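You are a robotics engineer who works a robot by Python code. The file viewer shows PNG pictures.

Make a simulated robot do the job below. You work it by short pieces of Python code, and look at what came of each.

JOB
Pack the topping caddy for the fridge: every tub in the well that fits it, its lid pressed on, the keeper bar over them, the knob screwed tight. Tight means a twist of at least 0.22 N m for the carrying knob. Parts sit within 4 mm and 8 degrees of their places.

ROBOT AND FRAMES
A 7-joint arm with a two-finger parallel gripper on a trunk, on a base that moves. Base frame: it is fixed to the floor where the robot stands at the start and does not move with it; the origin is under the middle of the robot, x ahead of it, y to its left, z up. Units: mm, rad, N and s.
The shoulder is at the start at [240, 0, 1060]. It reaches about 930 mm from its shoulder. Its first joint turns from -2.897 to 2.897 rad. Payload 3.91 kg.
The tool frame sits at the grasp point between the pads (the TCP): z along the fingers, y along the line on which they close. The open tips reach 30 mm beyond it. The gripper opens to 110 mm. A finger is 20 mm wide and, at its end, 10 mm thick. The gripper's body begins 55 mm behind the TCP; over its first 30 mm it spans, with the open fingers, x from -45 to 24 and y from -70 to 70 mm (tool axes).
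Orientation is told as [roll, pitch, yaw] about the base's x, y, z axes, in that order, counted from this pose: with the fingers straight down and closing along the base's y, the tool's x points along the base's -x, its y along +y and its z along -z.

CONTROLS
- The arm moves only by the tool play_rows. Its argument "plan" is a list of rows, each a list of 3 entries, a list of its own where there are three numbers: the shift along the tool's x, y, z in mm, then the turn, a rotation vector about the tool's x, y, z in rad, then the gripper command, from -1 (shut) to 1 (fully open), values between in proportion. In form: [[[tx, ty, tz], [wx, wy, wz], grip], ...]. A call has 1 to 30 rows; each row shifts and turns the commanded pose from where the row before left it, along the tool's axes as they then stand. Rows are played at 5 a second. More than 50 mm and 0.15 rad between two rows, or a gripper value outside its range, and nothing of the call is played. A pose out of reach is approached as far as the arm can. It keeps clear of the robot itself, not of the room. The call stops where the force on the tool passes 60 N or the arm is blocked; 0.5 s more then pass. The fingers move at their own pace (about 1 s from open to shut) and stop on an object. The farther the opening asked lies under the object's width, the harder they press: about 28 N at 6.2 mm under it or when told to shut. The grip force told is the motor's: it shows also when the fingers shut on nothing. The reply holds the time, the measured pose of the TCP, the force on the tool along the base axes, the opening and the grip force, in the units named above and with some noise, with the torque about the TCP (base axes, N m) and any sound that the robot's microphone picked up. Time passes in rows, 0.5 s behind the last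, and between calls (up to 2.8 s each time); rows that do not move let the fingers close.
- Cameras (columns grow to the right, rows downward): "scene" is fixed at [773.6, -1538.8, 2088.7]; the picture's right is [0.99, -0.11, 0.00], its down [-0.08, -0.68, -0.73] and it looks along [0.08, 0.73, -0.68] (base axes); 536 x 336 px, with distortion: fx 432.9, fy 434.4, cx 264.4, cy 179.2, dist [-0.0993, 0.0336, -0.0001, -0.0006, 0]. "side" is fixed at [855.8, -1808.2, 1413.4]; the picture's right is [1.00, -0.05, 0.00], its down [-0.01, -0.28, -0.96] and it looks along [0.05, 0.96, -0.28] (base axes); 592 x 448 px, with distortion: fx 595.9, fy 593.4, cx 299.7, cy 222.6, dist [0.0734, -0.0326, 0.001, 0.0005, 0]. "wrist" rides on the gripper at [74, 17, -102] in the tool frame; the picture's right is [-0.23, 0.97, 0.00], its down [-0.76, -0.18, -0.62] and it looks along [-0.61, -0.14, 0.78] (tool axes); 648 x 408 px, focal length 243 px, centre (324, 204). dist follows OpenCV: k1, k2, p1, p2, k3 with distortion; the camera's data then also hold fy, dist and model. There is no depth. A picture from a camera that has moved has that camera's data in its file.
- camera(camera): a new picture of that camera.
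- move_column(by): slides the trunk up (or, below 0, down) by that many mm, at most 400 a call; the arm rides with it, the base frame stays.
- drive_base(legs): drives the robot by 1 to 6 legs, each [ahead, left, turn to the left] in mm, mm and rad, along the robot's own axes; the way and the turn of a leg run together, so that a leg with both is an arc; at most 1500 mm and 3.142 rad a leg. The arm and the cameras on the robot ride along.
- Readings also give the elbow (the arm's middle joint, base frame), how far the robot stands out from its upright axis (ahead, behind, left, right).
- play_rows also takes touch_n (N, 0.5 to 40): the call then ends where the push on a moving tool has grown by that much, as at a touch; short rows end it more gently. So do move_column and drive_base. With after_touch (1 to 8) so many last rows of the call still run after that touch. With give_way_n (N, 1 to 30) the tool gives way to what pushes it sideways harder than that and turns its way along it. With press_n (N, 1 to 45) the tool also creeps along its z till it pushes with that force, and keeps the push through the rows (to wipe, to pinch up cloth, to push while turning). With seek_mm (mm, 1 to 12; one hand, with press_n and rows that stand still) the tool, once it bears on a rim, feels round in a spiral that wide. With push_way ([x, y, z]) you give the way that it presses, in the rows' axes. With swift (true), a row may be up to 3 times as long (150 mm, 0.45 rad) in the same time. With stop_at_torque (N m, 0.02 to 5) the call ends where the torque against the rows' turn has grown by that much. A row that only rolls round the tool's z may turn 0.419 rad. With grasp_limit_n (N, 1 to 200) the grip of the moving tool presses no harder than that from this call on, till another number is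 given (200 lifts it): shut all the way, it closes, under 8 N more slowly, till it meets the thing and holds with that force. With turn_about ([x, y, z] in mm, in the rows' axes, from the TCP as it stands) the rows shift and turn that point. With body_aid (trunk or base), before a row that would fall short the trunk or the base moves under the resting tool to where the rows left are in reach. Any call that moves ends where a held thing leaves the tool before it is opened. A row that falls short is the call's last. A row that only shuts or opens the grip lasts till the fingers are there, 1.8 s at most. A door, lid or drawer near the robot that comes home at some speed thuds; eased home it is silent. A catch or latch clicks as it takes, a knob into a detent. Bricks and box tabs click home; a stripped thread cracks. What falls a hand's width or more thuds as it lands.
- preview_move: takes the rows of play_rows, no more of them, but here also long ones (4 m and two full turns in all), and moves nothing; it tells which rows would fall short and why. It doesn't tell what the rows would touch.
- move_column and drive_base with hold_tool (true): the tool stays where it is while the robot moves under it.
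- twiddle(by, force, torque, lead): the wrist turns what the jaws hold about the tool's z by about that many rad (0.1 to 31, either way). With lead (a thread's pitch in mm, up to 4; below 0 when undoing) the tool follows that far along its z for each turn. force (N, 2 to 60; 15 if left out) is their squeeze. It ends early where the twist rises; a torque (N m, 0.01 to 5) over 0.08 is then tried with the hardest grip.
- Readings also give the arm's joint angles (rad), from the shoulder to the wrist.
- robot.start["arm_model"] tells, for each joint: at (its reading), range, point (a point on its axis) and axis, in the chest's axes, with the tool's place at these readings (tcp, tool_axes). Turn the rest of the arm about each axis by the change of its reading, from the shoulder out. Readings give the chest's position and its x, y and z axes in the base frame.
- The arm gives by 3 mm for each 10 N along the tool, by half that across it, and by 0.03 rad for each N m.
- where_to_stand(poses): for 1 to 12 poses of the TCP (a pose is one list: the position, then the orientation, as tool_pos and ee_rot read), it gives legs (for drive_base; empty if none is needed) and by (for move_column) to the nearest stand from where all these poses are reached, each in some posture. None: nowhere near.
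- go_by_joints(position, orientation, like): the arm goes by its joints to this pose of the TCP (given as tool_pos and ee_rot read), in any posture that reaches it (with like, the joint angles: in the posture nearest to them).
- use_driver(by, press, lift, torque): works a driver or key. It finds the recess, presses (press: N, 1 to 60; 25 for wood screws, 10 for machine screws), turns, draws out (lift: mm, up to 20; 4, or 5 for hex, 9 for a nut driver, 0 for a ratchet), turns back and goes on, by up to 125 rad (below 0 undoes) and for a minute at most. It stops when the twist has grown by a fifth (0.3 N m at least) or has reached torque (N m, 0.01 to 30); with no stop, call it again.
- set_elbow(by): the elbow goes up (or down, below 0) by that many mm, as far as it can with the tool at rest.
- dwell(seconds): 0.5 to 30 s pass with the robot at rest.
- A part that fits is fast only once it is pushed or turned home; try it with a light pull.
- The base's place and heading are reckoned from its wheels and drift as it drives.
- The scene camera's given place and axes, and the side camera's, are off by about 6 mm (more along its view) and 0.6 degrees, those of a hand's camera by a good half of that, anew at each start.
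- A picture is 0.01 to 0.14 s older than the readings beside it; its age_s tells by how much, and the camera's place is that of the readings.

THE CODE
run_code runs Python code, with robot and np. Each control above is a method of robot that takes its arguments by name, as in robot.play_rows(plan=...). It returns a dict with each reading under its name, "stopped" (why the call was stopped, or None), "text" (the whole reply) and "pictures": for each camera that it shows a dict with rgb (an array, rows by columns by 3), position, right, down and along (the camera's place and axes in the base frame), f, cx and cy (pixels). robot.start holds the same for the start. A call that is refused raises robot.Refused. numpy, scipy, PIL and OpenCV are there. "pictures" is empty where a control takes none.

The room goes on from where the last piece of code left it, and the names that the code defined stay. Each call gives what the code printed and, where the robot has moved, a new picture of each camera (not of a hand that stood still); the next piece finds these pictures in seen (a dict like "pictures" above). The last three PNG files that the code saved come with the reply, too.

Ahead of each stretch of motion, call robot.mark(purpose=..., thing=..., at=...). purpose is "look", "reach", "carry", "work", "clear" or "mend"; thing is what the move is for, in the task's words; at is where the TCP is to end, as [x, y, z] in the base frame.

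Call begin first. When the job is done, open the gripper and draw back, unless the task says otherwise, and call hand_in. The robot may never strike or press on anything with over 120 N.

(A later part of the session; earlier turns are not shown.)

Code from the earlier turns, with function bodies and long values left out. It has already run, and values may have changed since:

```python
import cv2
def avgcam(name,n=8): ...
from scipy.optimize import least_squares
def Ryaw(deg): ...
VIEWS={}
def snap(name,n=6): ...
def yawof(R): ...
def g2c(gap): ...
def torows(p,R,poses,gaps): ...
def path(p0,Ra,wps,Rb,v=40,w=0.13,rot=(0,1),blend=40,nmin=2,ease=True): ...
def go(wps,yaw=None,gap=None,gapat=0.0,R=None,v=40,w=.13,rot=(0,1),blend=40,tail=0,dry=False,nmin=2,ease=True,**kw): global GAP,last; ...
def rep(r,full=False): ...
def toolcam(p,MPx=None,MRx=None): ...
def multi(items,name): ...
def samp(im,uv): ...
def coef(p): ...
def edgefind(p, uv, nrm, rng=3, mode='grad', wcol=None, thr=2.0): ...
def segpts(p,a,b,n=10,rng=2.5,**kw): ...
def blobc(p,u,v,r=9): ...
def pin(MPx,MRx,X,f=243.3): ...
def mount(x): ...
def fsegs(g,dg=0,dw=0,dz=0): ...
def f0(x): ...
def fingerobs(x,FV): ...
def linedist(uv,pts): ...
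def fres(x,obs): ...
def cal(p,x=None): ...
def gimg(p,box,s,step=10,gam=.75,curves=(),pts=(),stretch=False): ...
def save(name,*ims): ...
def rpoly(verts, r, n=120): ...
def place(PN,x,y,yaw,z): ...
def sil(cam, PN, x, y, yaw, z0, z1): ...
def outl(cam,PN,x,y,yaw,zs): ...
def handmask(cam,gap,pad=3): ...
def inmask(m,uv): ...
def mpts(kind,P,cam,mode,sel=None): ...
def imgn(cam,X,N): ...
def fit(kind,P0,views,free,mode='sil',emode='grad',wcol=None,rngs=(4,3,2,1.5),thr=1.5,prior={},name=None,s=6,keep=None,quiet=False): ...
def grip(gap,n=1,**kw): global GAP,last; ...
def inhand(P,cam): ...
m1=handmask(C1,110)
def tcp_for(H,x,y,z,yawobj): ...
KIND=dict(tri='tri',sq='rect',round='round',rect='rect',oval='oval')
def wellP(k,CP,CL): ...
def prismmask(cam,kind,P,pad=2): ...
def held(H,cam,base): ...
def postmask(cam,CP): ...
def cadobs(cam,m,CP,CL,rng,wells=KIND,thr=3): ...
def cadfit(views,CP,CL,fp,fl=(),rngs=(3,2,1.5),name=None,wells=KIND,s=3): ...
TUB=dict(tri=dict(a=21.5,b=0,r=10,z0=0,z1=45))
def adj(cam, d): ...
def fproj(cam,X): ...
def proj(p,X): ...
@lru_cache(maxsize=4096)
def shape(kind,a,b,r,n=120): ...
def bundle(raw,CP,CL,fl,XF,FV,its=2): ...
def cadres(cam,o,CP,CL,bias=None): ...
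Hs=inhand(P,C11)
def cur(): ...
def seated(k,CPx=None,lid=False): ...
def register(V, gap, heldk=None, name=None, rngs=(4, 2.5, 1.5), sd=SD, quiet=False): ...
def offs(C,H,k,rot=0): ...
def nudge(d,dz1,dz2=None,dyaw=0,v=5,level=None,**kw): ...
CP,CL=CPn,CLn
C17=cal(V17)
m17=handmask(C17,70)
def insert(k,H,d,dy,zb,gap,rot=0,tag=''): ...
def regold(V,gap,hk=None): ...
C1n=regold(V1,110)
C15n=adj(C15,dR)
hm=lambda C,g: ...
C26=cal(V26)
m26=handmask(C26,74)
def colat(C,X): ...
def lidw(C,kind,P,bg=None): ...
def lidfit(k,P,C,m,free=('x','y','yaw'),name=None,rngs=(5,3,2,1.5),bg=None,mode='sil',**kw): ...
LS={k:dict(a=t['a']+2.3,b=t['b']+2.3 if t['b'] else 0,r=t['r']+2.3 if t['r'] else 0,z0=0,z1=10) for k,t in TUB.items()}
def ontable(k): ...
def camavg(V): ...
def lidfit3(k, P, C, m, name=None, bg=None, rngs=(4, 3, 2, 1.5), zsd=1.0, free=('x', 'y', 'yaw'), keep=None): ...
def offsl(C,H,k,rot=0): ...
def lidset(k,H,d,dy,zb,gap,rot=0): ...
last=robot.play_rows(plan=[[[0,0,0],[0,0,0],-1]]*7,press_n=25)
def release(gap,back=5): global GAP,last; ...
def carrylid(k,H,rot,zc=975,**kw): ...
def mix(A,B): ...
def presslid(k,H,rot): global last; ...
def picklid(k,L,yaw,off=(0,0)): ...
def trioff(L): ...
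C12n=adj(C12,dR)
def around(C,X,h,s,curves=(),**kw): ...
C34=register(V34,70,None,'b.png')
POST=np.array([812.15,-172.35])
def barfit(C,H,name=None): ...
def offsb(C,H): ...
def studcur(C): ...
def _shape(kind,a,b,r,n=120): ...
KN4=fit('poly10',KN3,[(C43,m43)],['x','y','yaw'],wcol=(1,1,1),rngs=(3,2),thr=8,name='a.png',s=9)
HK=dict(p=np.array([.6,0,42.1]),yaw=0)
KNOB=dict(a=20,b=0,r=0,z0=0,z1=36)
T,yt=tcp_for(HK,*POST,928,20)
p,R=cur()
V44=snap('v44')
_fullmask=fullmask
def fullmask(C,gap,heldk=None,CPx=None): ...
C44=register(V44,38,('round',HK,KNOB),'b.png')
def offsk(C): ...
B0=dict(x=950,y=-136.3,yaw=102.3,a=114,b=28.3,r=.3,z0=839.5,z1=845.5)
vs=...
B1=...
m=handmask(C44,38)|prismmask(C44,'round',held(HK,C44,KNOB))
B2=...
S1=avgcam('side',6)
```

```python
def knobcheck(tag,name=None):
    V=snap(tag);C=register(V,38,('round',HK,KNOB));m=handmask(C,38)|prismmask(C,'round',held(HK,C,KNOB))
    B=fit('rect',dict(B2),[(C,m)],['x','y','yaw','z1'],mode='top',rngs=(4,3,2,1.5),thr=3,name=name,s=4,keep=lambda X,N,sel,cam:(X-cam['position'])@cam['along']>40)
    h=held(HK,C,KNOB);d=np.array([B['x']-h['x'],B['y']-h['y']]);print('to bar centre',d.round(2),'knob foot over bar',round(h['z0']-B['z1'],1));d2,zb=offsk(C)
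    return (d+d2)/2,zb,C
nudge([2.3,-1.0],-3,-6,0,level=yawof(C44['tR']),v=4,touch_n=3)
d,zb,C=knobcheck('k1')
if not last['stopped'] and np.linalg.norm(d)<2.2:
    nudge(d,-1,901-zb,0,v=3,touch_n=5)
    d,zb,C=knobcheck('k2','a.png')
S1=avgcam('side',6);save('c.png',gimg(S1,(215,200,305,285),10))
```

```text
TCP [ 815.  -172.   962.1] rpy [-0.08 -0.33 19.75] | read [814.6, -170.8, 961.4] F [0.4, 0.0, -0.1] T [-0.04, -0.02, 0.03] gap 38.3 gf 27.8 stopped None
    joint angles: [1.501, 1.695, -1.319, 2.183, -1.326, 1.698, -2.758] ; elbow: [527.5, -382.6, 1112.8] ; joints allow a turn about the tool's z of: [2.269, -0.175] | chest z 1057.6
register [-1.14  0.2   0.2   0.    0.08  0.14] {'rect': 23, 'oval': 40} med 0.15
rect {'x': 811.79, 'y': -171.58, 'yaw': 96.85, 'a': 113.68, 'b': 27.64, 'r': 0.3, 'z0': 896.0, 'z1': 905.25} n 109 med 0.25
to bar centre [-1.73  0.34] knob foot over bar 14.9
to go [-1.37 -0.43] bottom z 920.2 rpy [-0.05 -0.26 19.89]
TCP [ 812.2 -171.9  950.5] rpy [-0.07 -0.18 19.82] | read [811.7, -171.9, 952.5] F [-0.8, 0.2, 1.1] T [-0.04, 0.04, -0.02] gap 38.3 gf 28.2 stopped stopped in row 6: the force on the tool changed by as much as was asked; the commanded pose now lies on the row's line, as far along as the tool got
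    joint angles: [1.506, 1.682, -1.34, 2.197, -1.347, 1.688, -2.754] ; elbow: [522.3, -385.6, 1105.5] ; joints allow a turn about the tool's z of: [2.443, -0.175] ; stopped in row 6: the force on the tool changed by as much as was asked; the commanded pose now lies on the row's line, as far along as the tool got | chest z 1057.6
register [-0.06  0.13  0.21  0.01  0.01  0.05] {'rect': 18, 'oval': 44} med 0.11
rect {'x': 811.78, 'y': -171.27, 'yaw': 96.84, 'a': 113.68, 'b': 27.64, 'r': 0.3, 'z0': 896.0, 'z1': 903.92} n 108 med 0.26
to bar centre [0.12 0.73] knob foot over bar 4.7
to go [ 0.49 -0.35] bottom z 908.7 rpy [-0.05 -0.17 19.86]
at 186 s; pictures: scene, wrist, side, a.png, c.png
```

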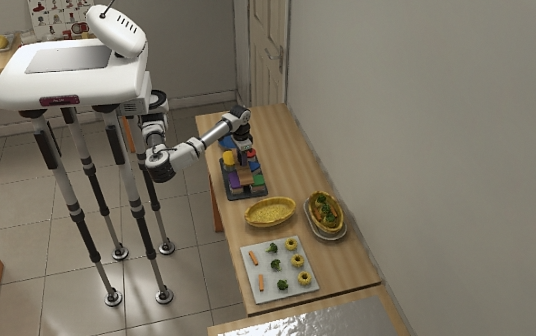

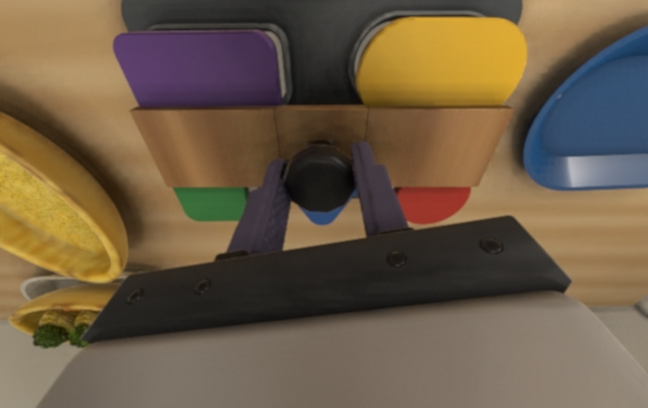

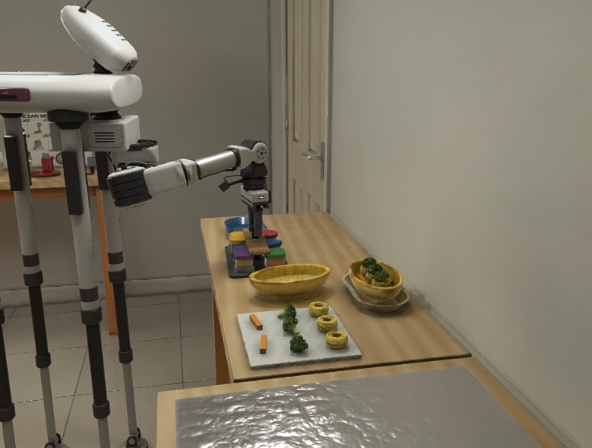

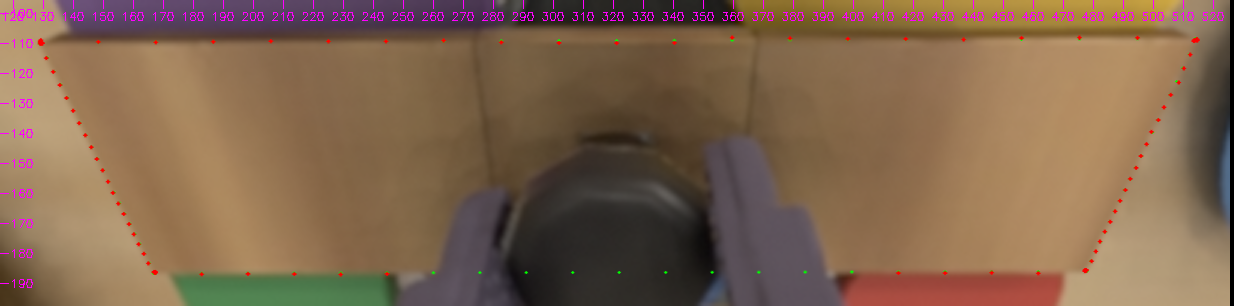

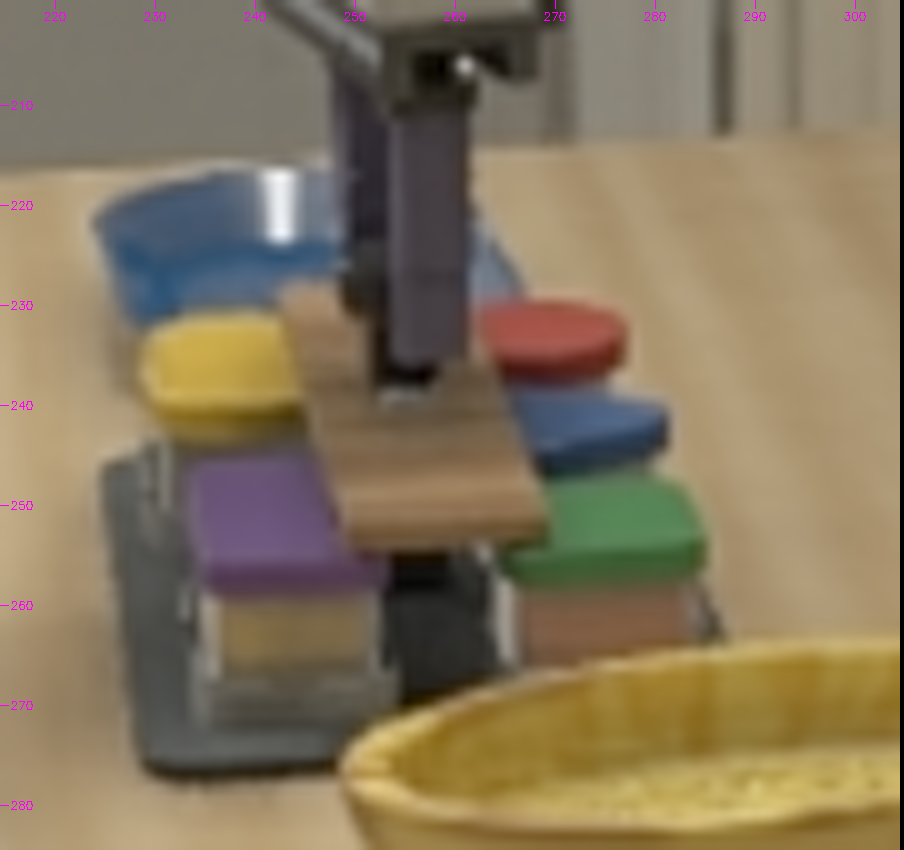

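```python
print(robot.preview_move(plan=[[[0,0,0],[0,0,.3],-1]]*19)['text'])
robot.mark(purpose='work',thing='knob',at=[812.2,-172,946])
z0k=cur()[0][2]
last=robot.play_rows(plan=[[[0,0,0],[0,0,0],-1]]+[[[0,0,0],[0,0,.1],-1]]+[[[0,0,0],[0,0,.2],-1]]*11,press_n=8,stop_at_torque=.15,turn_about=[.5,0,0]);rep(last)
print(z0k,cur()[0])
```

```text
every row is in reach
TCP [ 812.6 -173.4  951.6] rpy [-4.0000e-02 -4.3000e-01 -1.1151e+02] | read [811.5, -172.3, 952.0] F [-3.1, -2.6, 6.9] T [-0.04, 0.12, 0.02] gap 38.3 gf 28.5 stopped None
    joint angles: [1.541, 1.918, -1.459, 2.192, -1.223, 1.466, -0.527] ; elbow: [512.3, -367.1, 1184.3] ; joints allow a turn about the tool's z of: [0.349, -2.443] | chest z 1057.4
951.5238291787966 [ 812.0260939  -172.83201787  951.78347166]
at 188 s; pictures: scene, wrist, side
```

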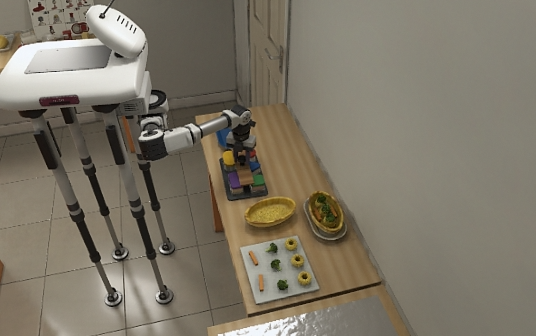

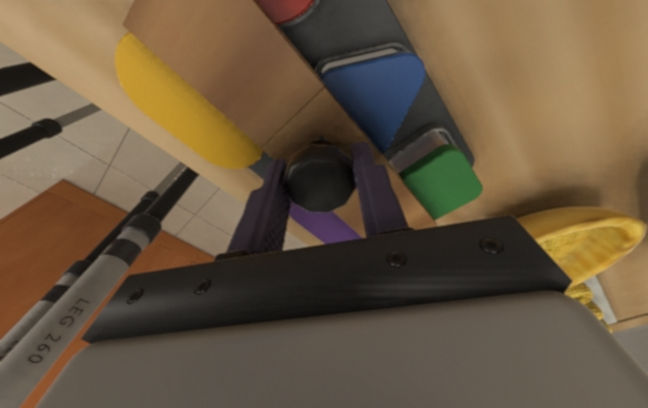

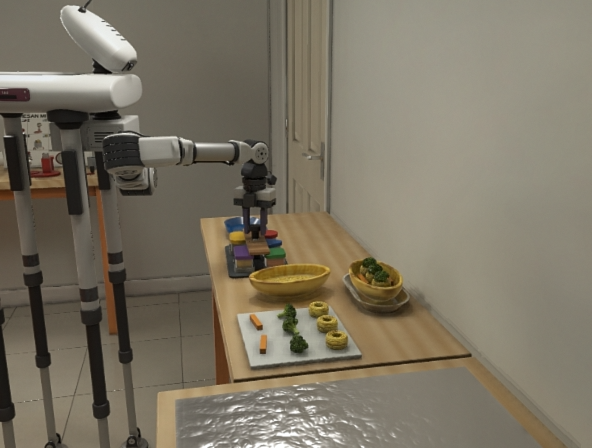

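```python
V45=snap('v45');C45=register(V45,38,('round',HK,KNOB));offsk(C45)
KH=dict(KN4,z0=0,z1=9.57)
def knobhead(V,name=None):
    C=cal(V);m=handmask(C,35,1);H=dict(p=np.array([.6,0,17.08]),yaw=54.3);P0=held(H,C,KH)
    P=fit('poly10',P0,[(C,m)],['x','y','yaw'],wcol=(1,1,1),rngs=(3,2),thr=6,name=name,s=8,quiet=True);print('head in hand',inhand(P,C))
knobhead(VIEWS['k2']);knobhead(V45,'a.png')
S2=avgcam('side',8);save('c.png',gimg(S1,(235,215,280,260),16),gimg(S2,(235,215,280,260),16))
print(robot.preview_move(plan=[[[0,0,0],[0,0,.2],-1]]*17)['text'])
```

```text
register [ 0.1   1.19 -0.45  0.03 -0.01 -0.08] {'tri': 34, 'sq': 11, 'round': 16} med 0.12
to go [-0.59 -0.48] bottom z 909.0 rpy [-5.0000e-02 -4.0000e-01 -1.1159e+02]
head in hand {'p': array([ 0.55746383, -0.12961148, 17.08027892]), 'yaw': np.float64(55.180135550110414)}
head in hand {'p': array([ 0.52833537, -0.03491357, 17.0805602 ]), 'yaw': np.float64(53.12788453022826)}
every row is in reach
at 188 s; pictures: scene, wrist, side, a.png, c.png
```

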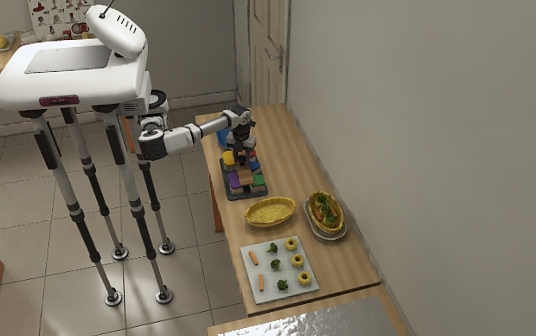

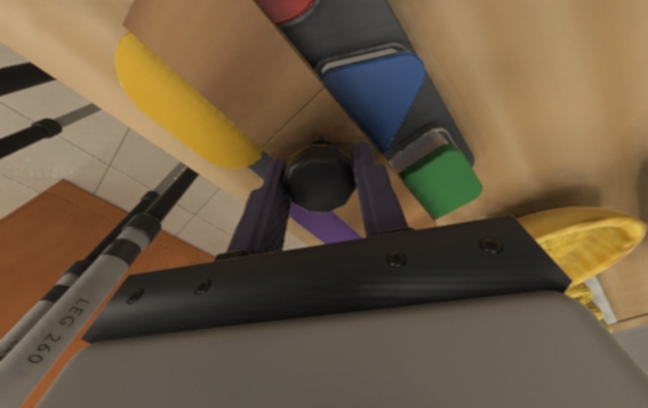

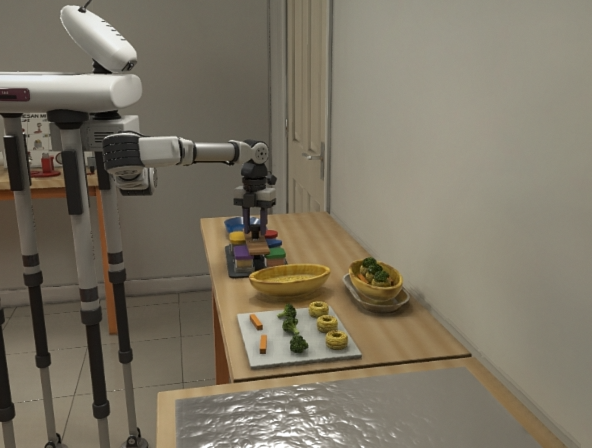

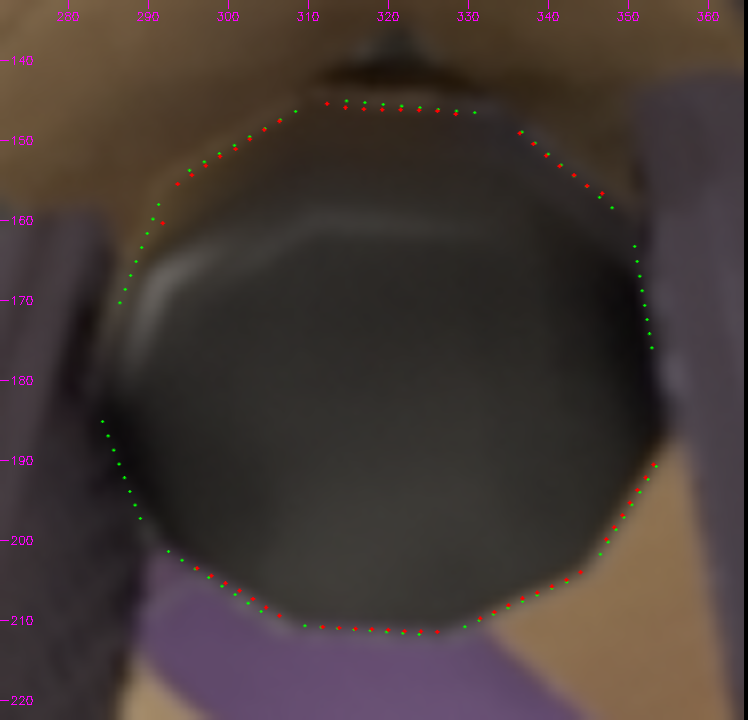

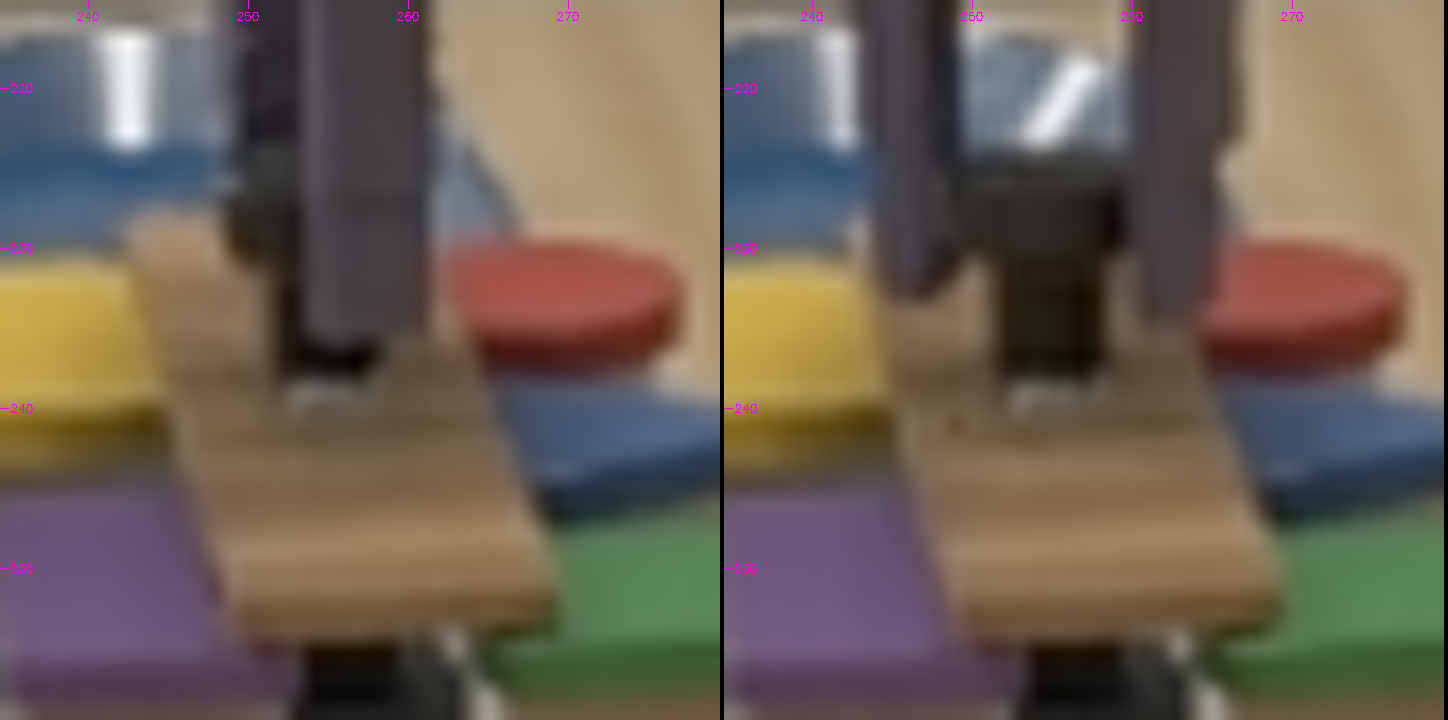

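```python
last=robot.play_rows(plan=[[[0,0,0],[0,0,.1],-1]]+[[[0,0,0],[0,0,.2],-1]]*15+[[[0,0,0],[0,0,.1],-1]],press_n=8,stop_at_torque=.15,turn_about=[.5,0,0]);rep(last)
V46=snap('v46');C46=register(V46,38,('round',HK,KNOB));offsk(C46);knobhead(V46)
S3=avgcam('side',8);save('c.png',gimg(S2,(235,215,280,260),16),gimg(S3,(235,215,280,260),16))
```

```text
TCP [ 812.  -171.8  951.8] rpy [-5.0000e-02 -2.6000e-01 -1.5107e+02] | read [811.9, -171.5, 951.7] F [-1.5, -2.4, 1.9] T [-0.06, 0.02, 0.0] gap 38.3 gf 28.0 stopped stopped in row 6: the arm was blocked (upper arm on the robot's body); the commanded pose is now the measured one
    joint angles: [1.555, 2.007, -1.499, 2.194, -1.169, 1.379, 0.126] ; elbow: [505.4, -354.7, 1213.9] ; joints allow a turn about the tool's z of: [0.0, -3.142] ; the upper arm leant on something, up to 94 N ; hardest press of base, trunk or arm so far: 92 N ; stops so far: 1 ; stopped in row 6: the arm was blocked (upper arm on the robot's body); the commanded pose is now the measured one | chest z 1057.3
register [ 0.66 -0.02 -0.16 -0.11 -0.05 -0.28] {'tri': 36, 'sq': 45, 'round': 32} med 0.12
to go [-0.88 -0.64] bottom z 909.5 rpy [ 7.0000e-02 -2.7000e-01 -1.5134e+02]
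head in hand {'p': array([4.73278553e-01, 1.14295191e-02, 1.70805738e+01]), 'yaw': np.float64(54.56783338021671)}
at 191 s; hardest press of base, trunk or arm so far: 92 N; pictures: scene, wrist, side, c.png
```

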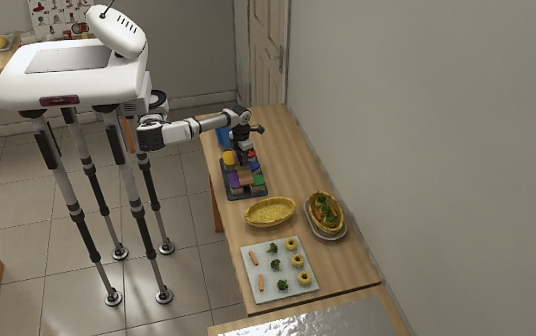

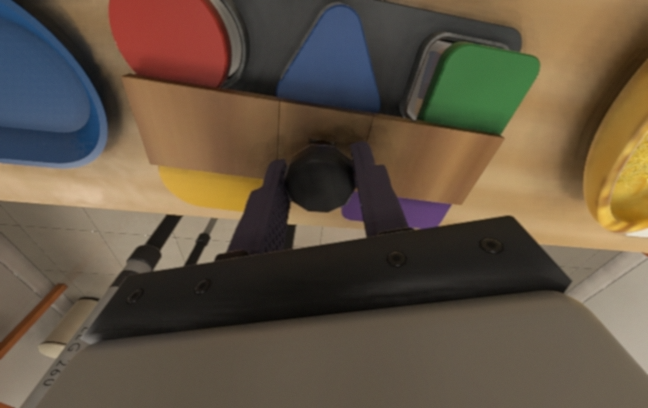

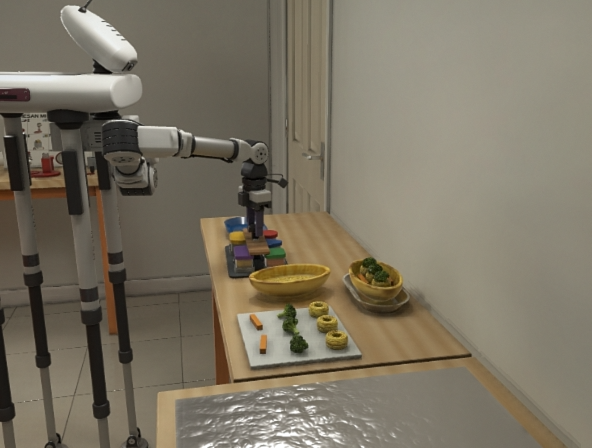

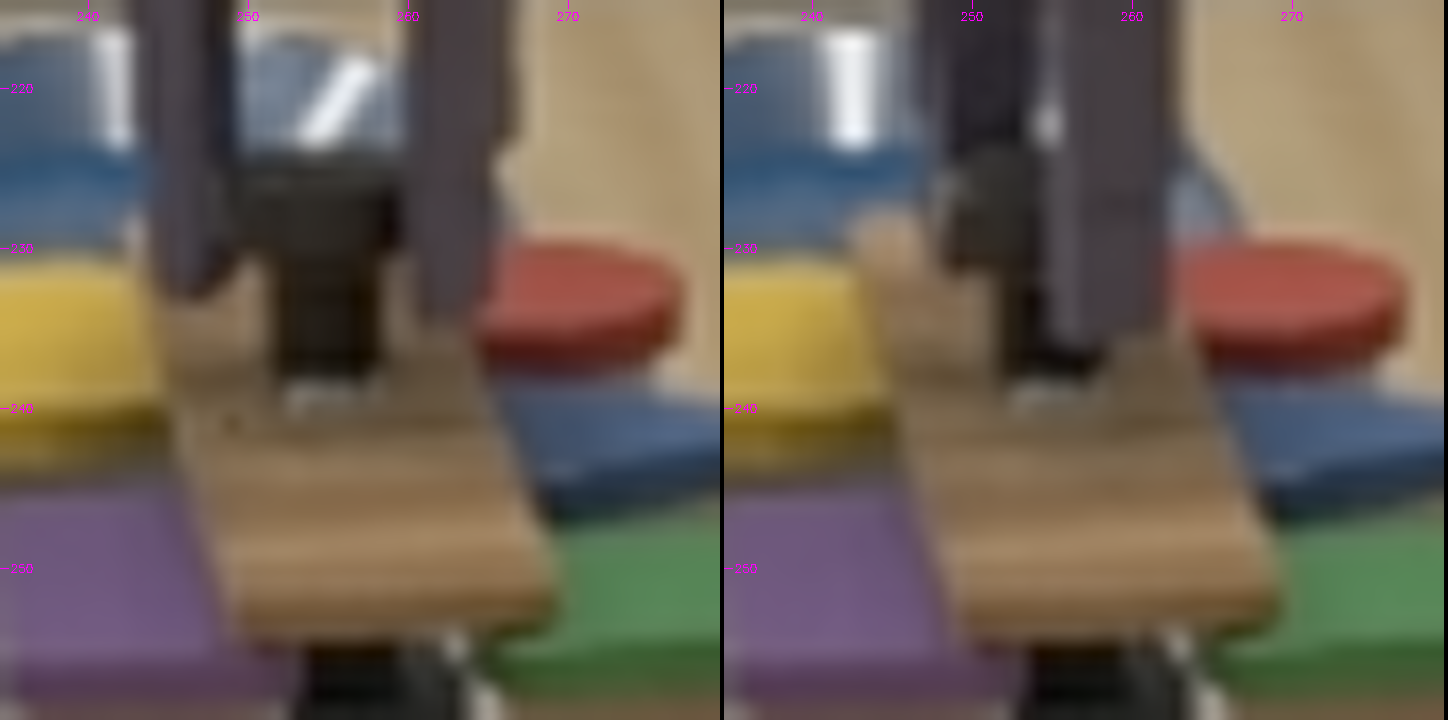

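```python
def barrel(V,name=None):
    C=register(V,38,('round',HK,KNOB));m=handmask(C,38)|prismmask(C,'round',held(HK,C,KNOB))
    B=fit('rect',dict(B2,z1=904),[(C,m)],['x','y','yaw','z1'],mode='top',rngs=(3,2,1.5),thr=3,name=name,s=4,keep=lambda X,N,sel,cam:(X-cam['position'])@cam['along']>40)
    h=held(HK,C,KNOB);print('to bar centre',np.round([B['x']-h['x'],B['y']-h['y']],2),'knob foot over bar',round(h['z0']-B['z1'],2))
barrel(VIEWS['k2']);barrel(V46,'a.png')
robot.mark(purpose='mend',thing='knob',at=[812,-172,952])
last=robot.set_elbow(by=-165);print(last['text']);rep(last)
```

```text
register [-0.06  0.13  0.21  0.01  0.01  0.05] {'rect': 18, 'oval': 44} med 0.11
rect {'x': 811.78, 'y': -171.27, 'yaw': 96.84, 'a': 113.68, 'b': 27.64, 'r': 0.3, 'z0': 896.0, 'z1': 903.92} n 108 med 0.26
to bar centre [0.12 0.73] knob foot over bar 4.73
register [ 0.66 -0.02 -0.16 -0.11 -0.05 -0.28] {'tri': 36, 'sq': 45, 'round': 32} med 0.12
rect {'x': 813.52, 'y': -171.85, 'yaw': 96.38, 'a': 113.68, 'b': 27.64, 'r': 0.3, 'z0': 896.0, 'z1': 905.31} n 107 med 0.23
to bar centre [ 0.49 -0.14] knob foot over bar 4.19
time: 192.1
tool_pos: [811.8, -171.5, 951.7]
ee_rot: [-0.002, -0.004, -2.637]
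ft_force: [-0.2, 1.4, -1.5]
ft_torque: [-0.02, 0.04, 0.05]
finger_gap: 38.3
grip_force: 28.5
joint angles: [1.457, 1.501, -1.26, 2.197, -1.44, 1.864, 0.262]
elbow: [541.2, -383.2, 1048.8]
the upper arm leant on something, up to 58 N
trunk travel left (down, up): [-573.0, 109.0]
robot x, y, heading: [221.4, -36.8, 0.012]
stands out: [687.0, 340.0, 340.0, 424.0]
chest position: [361.0, -32.9, 1062.5]
chest axes: [[0.9999, 0.0158, -0.0001], [-0.0158, 0.9999, 0.0], [0.0001, 0.0, 1.0]]
hardest press of base, trunk or arm so far: 92 N
stops so far: 1
TCP [ 812.  -171.9  951.7] rpy [-5.000e-02 -2.500e-01 -1.512e+02] | read [811.8, -171.5, 951.7] F [-0.2, 1.4, -1.5] T [-0.02, 0.04, 0.05] gap 38.3 gf 28.5 stopped None
    joint angles: [1.457, 1.501, -1.26, 2.197, -1.44, 1.864, 0.262] ; elbow: [541.2, -383.2, 1048.8] ; the upper arm leant on something, up to 58 N ; hardest press of base, trunk or arm so far: 92 N ; stops so far: 1 | chest z 1062.5
at 192 s; hardest press of base, trunk or arm so far: 92 N; pictures: scene, wrist, side, a.png
```

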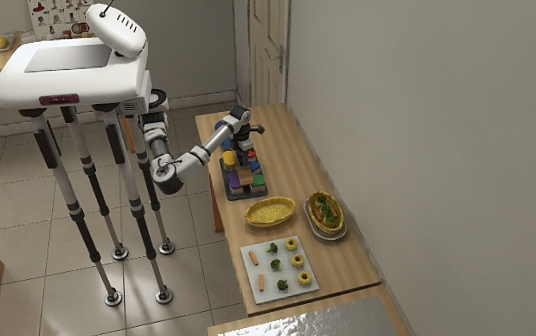

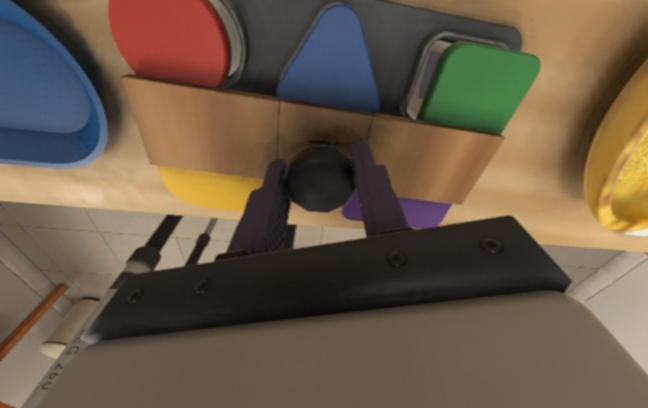

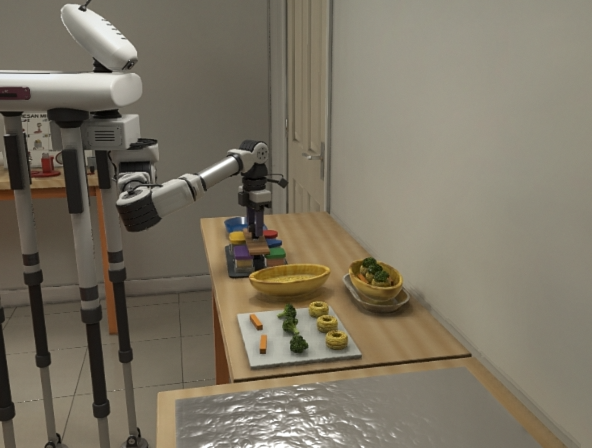

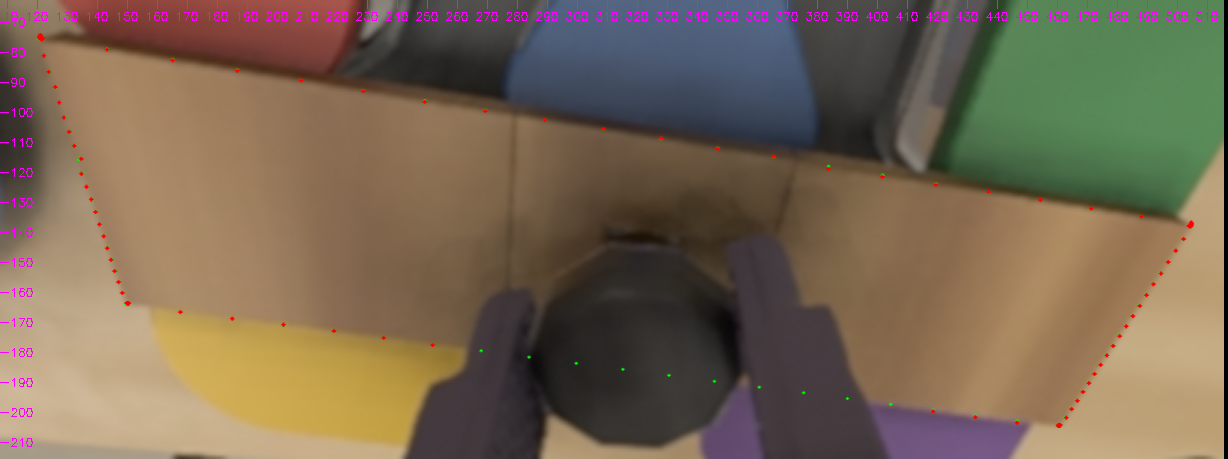

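```python
robot.mark(purpose='work',thing='knob',at=[812,-172,948])
last=robot.twiddle(by=6.3,force=15,lead=1.25);print(last['text']);GAP=last['finger_gap'];rep(last)
V47=snap('v47')
S4=avgcam('side',8);save('c.png',gimg(S3,(235,215,280,260),16),gimg(S4,(235,215,280,260),16))
```

```text
time: 218.9
tool_pos: [811.8, -171.6, 949.5]
ee_rot: [-0.012, -0.002, -2.663]
ft_force: [-1.2, -0.3, 0.1]
mean force: [0.22, -0.1, -0.01]
ft_torque: [0.01, -0.02, 0.01]
finger_gap: 58.5
grip_force: 0.1
joint angles: [1.499, 1.653, -1.342, 2.19, -1.356, 1.707, 0.255]
elbow: [522.6, -384.9, 1098.9]
trunk travel left (down, up): [-577.0, 105.0]
robot x, y, heading: [221.4, -36.8, 0.012]
stands out: [688.0, 340.0, 340.0, 424.0]
chest position: [360.6, -33.2, 1059.6]
chest axes: [[0.9999, 0.0158, 0.0], [-0.0158, 0.9999, 0.0], [0.0, 0.0, 1.0]]
hardest press of base, trunk or arm so far: 92 N
stops so far: 1
fingers rolled: 6.301
strokes: 4
TCP [ 812.1 -173.1  948.5] rpy [  -0.7    -0.28 -152.57] | read [811.8, -171.6, 949.5] F [-1.2, -0.3, 0.1] T [0.01, -0.02, 0.01] gap 58.5 gf 0.1 stopped None
    mean force: [0.22, -0.1, -0.01] ; joint angles: [1.499, 1.653, -1.342, 2.19, -1.356, 1.707, 0.255] ; elbow: [522.6, -384.9, 1098.9] ; hardest press of base, trunk or arm so far: 92 N ; stops so far: 1 ; fingers rolled: 6.301 ; strokes: 4 | chest z 1059.6
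at 219 s; hardest press of base, trunk or arm so far: 92 N; pictures: scene, wrist, side, c.png
```

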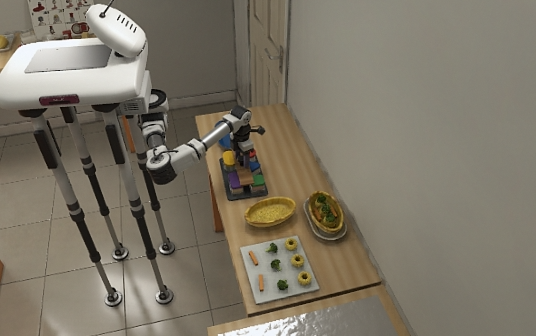

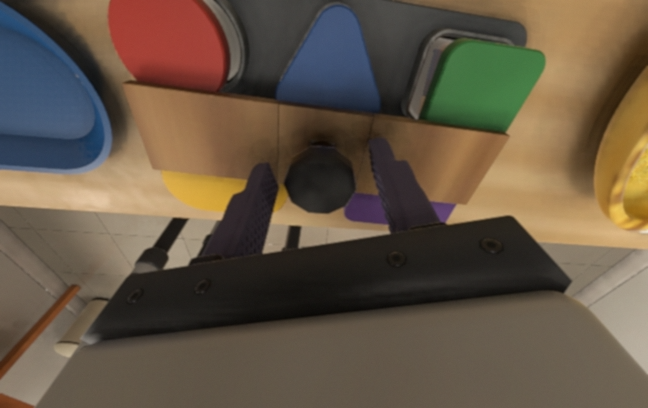

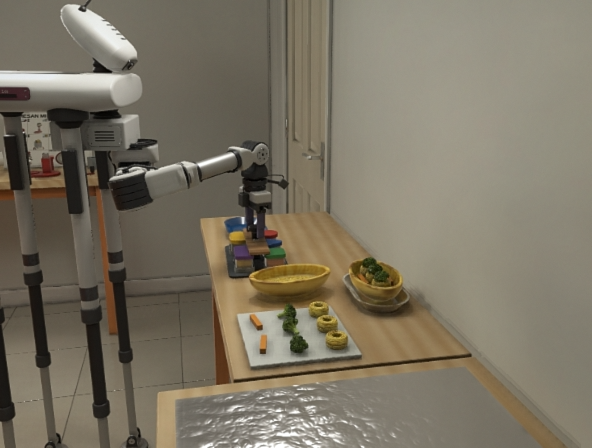

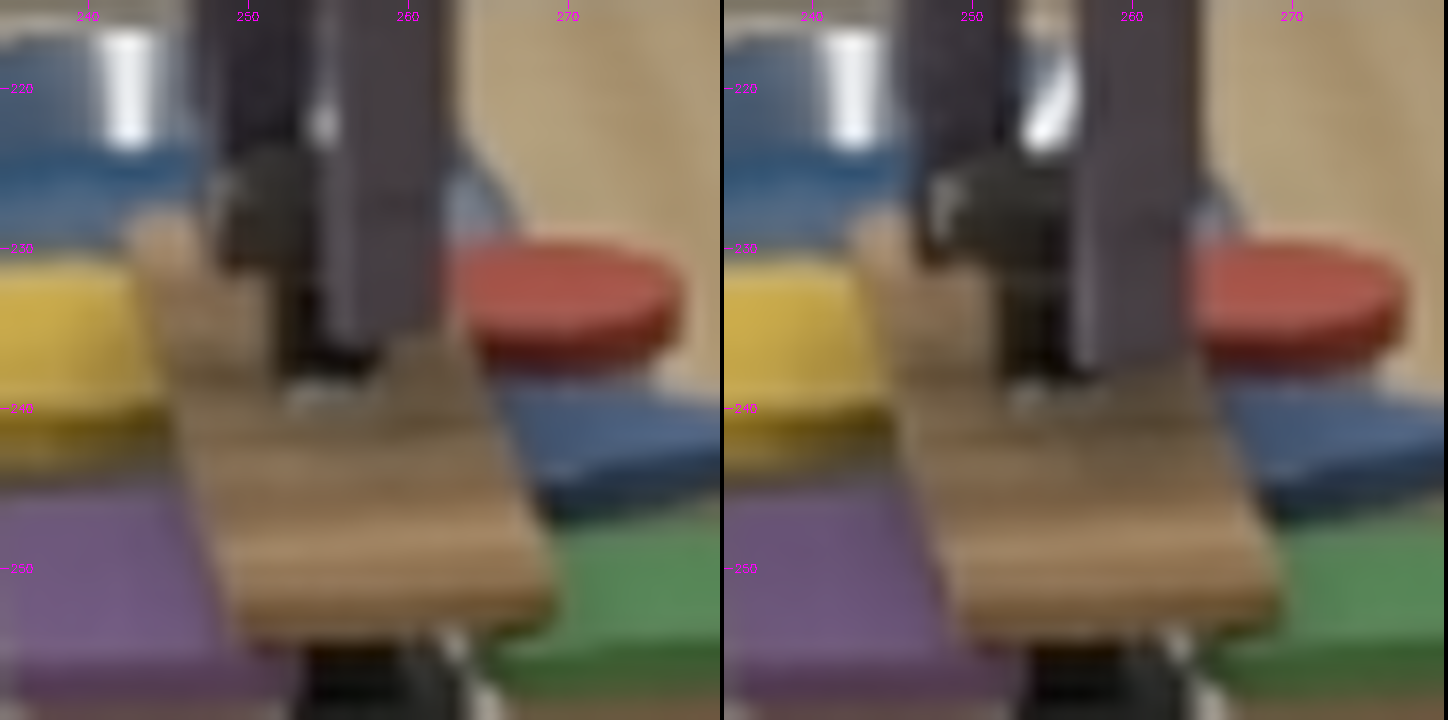

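```python
def knobz(V,gap,name=None):
    C=register(V,gap,('round',HK,KNOB),quiet=True);m=handmask(C,gap)|prismmask(C,'round',held(HK,C,KNOB),5)
    B=fit('rect',dict(B2,z1=904),[(C,m)],['x','y','yaw','z1'],mode='top',rngs=(3,2,1.5),thr=3,quiet=True,keep=lambda X,N,sel,cam:(X-cam['position'])@cam['along']>40)
    m=handmask(C,gap-3,1);best=None
    for y0 in (0,12,24):
        P=dict(KH,x=B['x'],y=B['y'],yaw=y0,z0=B['z1']+28.5,z1=B['z1']+28.5+9.57)
        for rng in (4,3,2,1.5):
            X,N,sel=mpts('poly10',P,C,'sil');uv,n=imgn(C,X,N);off,st,ok=edgefind(C,uv,n,rng,'grad',(1,1,1),6);ok&=~inmask(m,uv);e=uv+off[:,None]*n
            mk=lambda v:dict(P,x=v[0],y=v[1],yaw=v[2],z0=v[3],z1=v[3]+9.57)
            so=least_squares(lambda v:np.r_[((proj(C,mpts('poly10',mk(v),C,'sil',sel)[0])-e)*n).sum(1)[ok],(v[0]-B['x'])*8,(v[1]-B['y'])*8],[P['x'],P['y'],P['yaw'],P['z0']],loss='soft_l1');P=mk(so.x)
        sc_=so.cost/ok.sum()
        if best is None or sc_<best[0]: best=(sc_,P,uv,e[ok])
    P=best[1];print('foot over bar',round(P['z0']-25-B['z1'],2),'knob yaw',round(P['yaw']%36,1),'off',round(P['x']-B['x'],2),round(P['y']-B['y'],2),'bar',[round(B[k],2) for k in('x','y','yaw','z1')],'cost',round(best[0],3))
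    if name: save(name,gimg(C,(270,125,370,225),8,gam=.6,curves=[best[2]],pts=best[3]))
    return C
knobz(VIEWS['k2'],38);knobz(V46,38);C47=knobz(V47,58,'a.png')
def footrow(S):
    pr=S['rgbf'][232:243,253:256].mean((1,2));return pr.round(0)
for S in (S1,S2,S3,S4): print(footrow(S))
```

```text
foot over bar 4.35 knob yaw 2.7 off 0.08 -0.56 bar [np.float64(811.78), np.float64(-171.27), np.float64(96.84), np.float64(903.92)] cost 0.133
foot over bar 4.43 knob yaw 12.3 off -0.26 0.08 bar [np.float64(813.52), np.float64(-171.85), np.float64(96.38), np.float64(905.31)] cost 0.123
foot over bar 3.21 knob yaw 10.5 off -0.33 -0.15 bar [np.float64(813.39), np.float64(-171.89), np.float64(96.5), np.float64(904.99)] cost 0.109
[36. 35. 36. 33. 17.  7. 27. 73. 64. 59. 57.]
[16. 13. 14. 15. 13. 10. 26. 72. 68. 60. 60.]
[29. 19. 19. 19. 13.  8. 26. 72. 70. 65. 64.]
[25. 19. 11. 11.  9.  6. 19. 57. 62. 57. 56.]
at 219 s; hardest press of base, trunk or arm so far: 92 N; pictures: a.png
```

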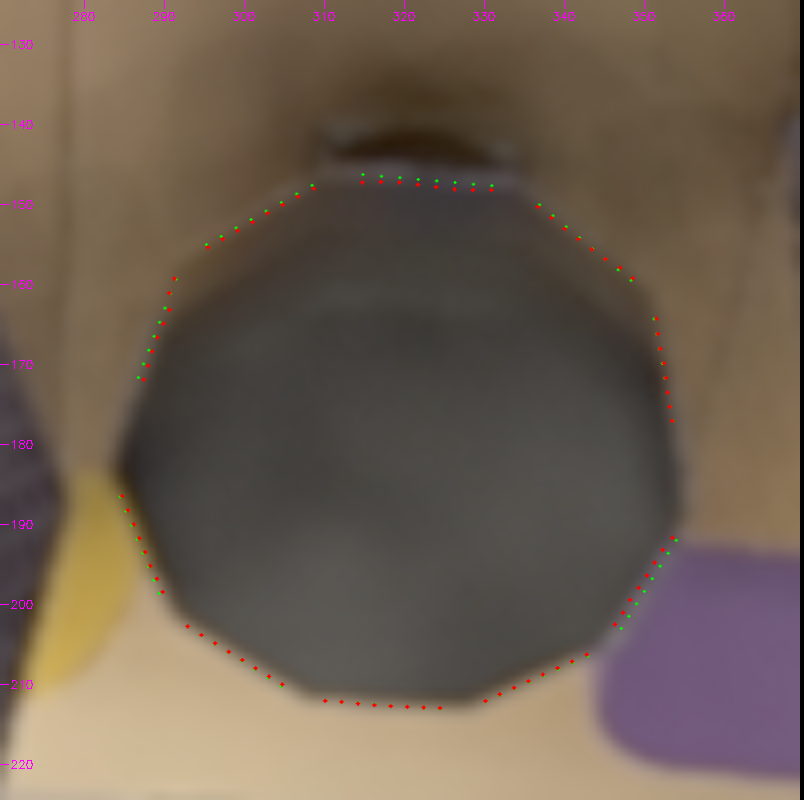

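```python
print(C47['tp'].round(2),yawof(C47['tR']).round(2))
dxy=np.array([813.1,-172.05])-C47['tp'][:2];print(dxy)
p,R=cur()
go(p+[dxy[0],dxy[1],0],R=Ryaw(yawof(R)[2]),gap=48,nmin=1,ease=False)
last=robot.twiddle(by=9.5,force=15,lead=1.25);GAP=last['finger_gap'];rep(last)
V48=snap('v48');C48=knobz(V48,GAP,'a.png')
S5=avgcam('side',8);save('c.png',gimg(S4,(235,215,280,260),16),gimg(S5,(235,215,280,260),16));print(footrow(S5))
```

```text
[ 812.95 -172.14  949.44] [  -0.61   -0.2  -152.81]
[0.14590044 0.09076985]
TCP [ 813.2 -171.6  947.3] rpy [-9.0000e-02 -3.0000e-02 -1.5265e+02] | read [811.9, -170.8, 948.2] F [-0.2, 0.1, -0.8] T [0.01, -0.01, -0.02] gap 47.7 gf 0.1 stopped None
    joint angles: [1.501, 1.656, -1.344, 2.199, -1.367, 1.703, 0.26] ; elbow: [522.6, -384.9, 1098.9] ; joints allow a turn about the tool's z of: [2.793, -3.142] ; hardest press of base, trunk or arm so far: 92 N ; stops so far: 1 | chest z 1059.6
TCP [ 812.8 -171.7  947.7] rpy [   0.31   -0.36 -156.67] | read [812.9, -170.3, 947.9] F [-0.3, -0.7, -0.3] T [0.02, 0.0, -0.04] gap 58.7 gf 0.0 stopped None
    mean force: [-0.02, 0.07, -0.6] ; joint angles: [1.48, 1.548, -1.33, 2.211, -1.449, 1.784, 0.349] ; elbow: [531.8, -387.3, 1072.7] ; hardest press of base, trunk or arm so far: 92 N ; stops so far: 1 ; fingers rolled: 9.495 ; strokes: 5 | chest z 1073.6
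foot over bar 1.61 knob yaw 6.6 off -0.08 -0.27 bar [np.float64(813.51), np.float64(-171.91), np.float64(96.52), np.float64(905.28)] cost 0.081
[14. 14. 11. 13. 12. 11.  6. 22. 53. 57. 56.]
at 260 s; hardest press of base, trunk or arm so far: 92 N; pictures: scene, wrist, side, a.png, c.png
```

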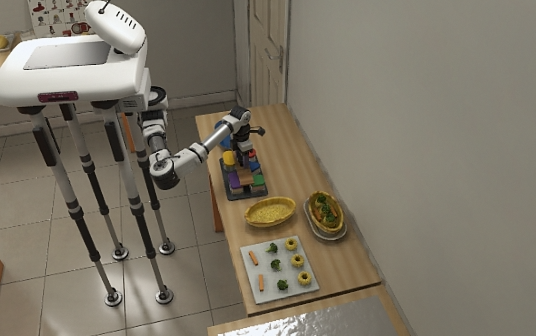

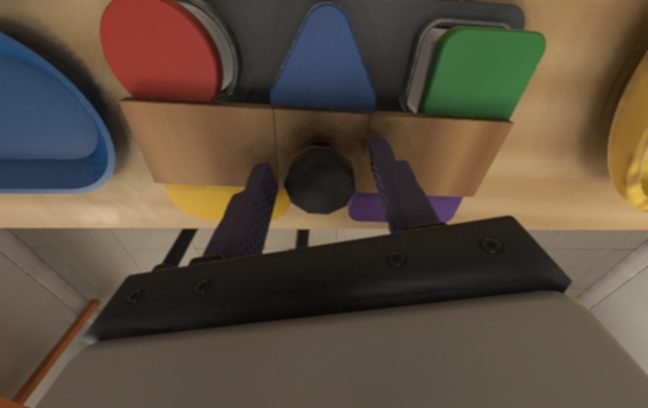

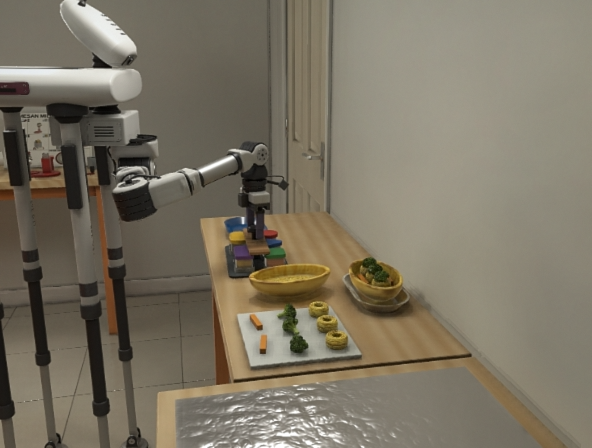

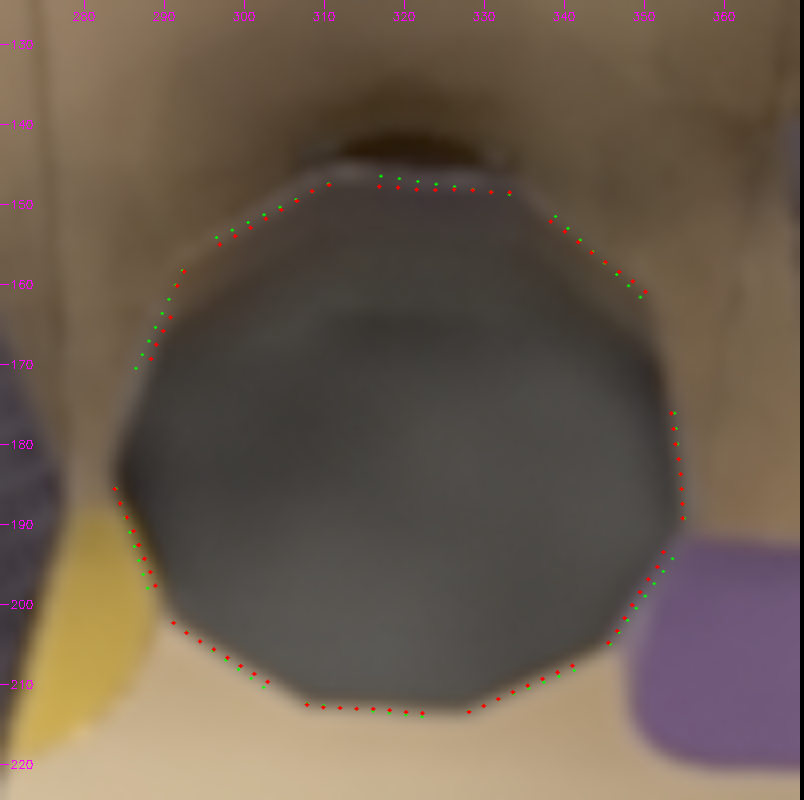

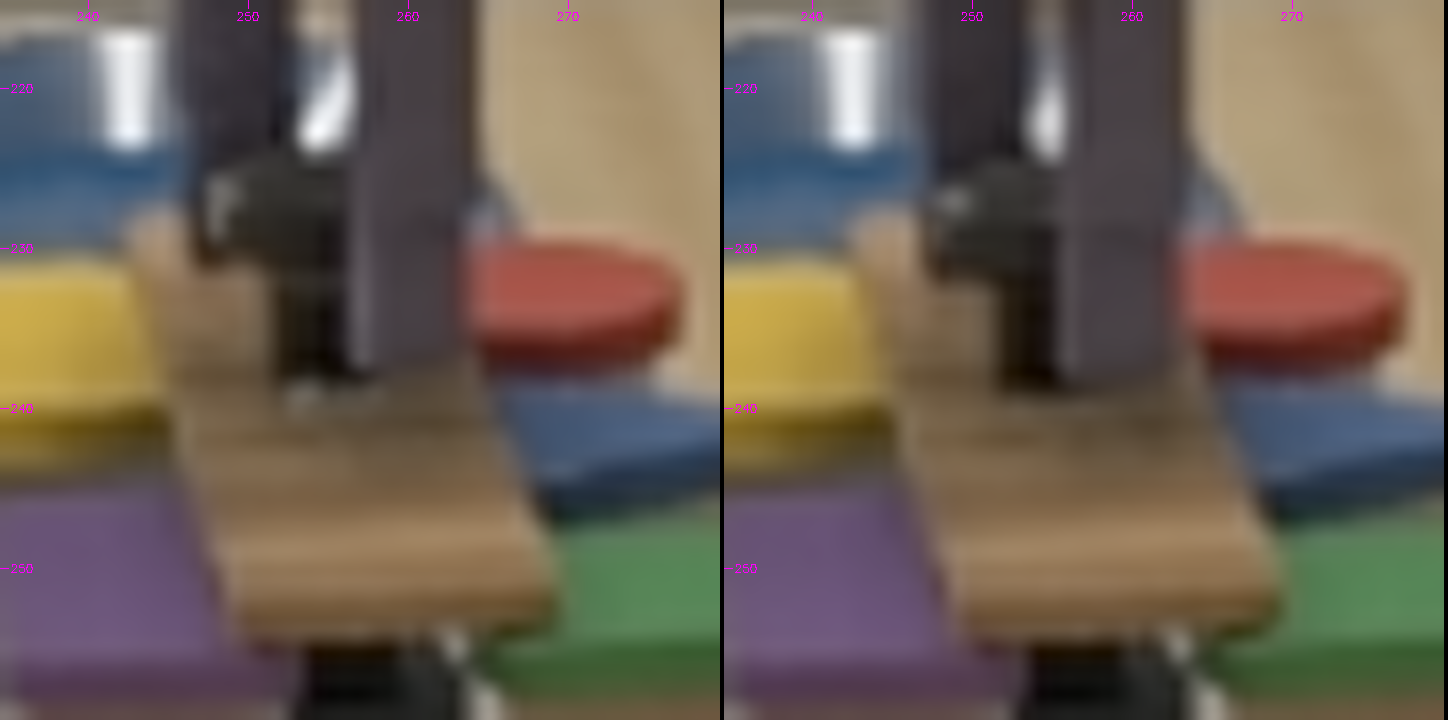

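```python
robot.mark(purpose='work',thing='knob',at=[812.8,-171.0,946.0])
last=robot.twiddle(by=12,force=15,lead=1.25)
GAP=last['finger_gap']
print(last['text'])
V=snap('k6')
C=knobz(V,GAP,'kz6')
```

```text
time: 303.6
tool_pos: [812.4, -171.7, 947.3]
ee_rot: [0.013, -0.002, -1.849]
ft_force: [-0.6, 0.0, 0.5]
mean force: [-0.03, 0.0, 0.14]
ft_torque: [0.01, 0.0, 0.01]
finger_gap: 59.0
grip_force: 0.0
joint angles: [1.511, 1.642, -1.381, 2.22, -1.408, 1.674, -0.555]
elbow: [521.3, -387.0, 1106.5]
trunk travel left (down, up): [-589.0, 94.0]
robot x, y, heading: [221.4, -36.8, 0.012]
stands out: [649.0, 340.0, 340.0, 425.0]
chest position: [360.0, -32.0, 1073.6]
chest axes: [[0.9999, 0.0158, 0.0], [-0.0158, 0.9999, 0.0], [0.0, 0.0, 1.0]]
hardest press of base, trunk or arm so far: 92 N
stops so far: 1
fingers rolled: 7.47
strokes: 6
stopped: it turns too hard, or the strokes slip, at about 0.32 N m
code92:12: RuntimeWarning: invalid value encountered in scalar divide
  sc_=so.cost/ok.sum()
foot over bar 3.5 knob yaw 0.0 off 0.0 0.0 bar [np.float64(640.59), np.float64(98.95), np.float64(-81.78), np.float64(739.96)] cost nan
Traceback (most recent call last):
  File "code95", line 6, in <module>
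    C=knobz(V,GAP,'kz6')
  File "code92", line 15, in knobz
    if name: save(name,gimg(C,(270,125,370,225),8,gam=.6,curves=[best[2]],pts=best[3]))
             ~~~~^^^^^^^^^^^^^^^^^^^^^^^^^^^^^^^^^^^^^^^^^^^^^^^^^^^^^^^^^^^^^^^^^^^^^^
  File "code13", line 22, in save
    Image.fromarray(np.hstack([np.pad(i,((0,H-i.shape[0]),(0,4),(0,0))) for i in ims])).save(name)
    ~~~~~~~~~~~~~~~~~~~~~~~~~~~~~~~~~~~~~~~~~~~~~~~~~~~~~~~~~~~~~~~~~~~~~~~~~~~~~~~~~~~~~~~~^^^^^^
ValueError: unknown file extension:
at 304 s; hardest press of base, trunk or arm so far: 92 N; pictures: scene, wrist, side
```

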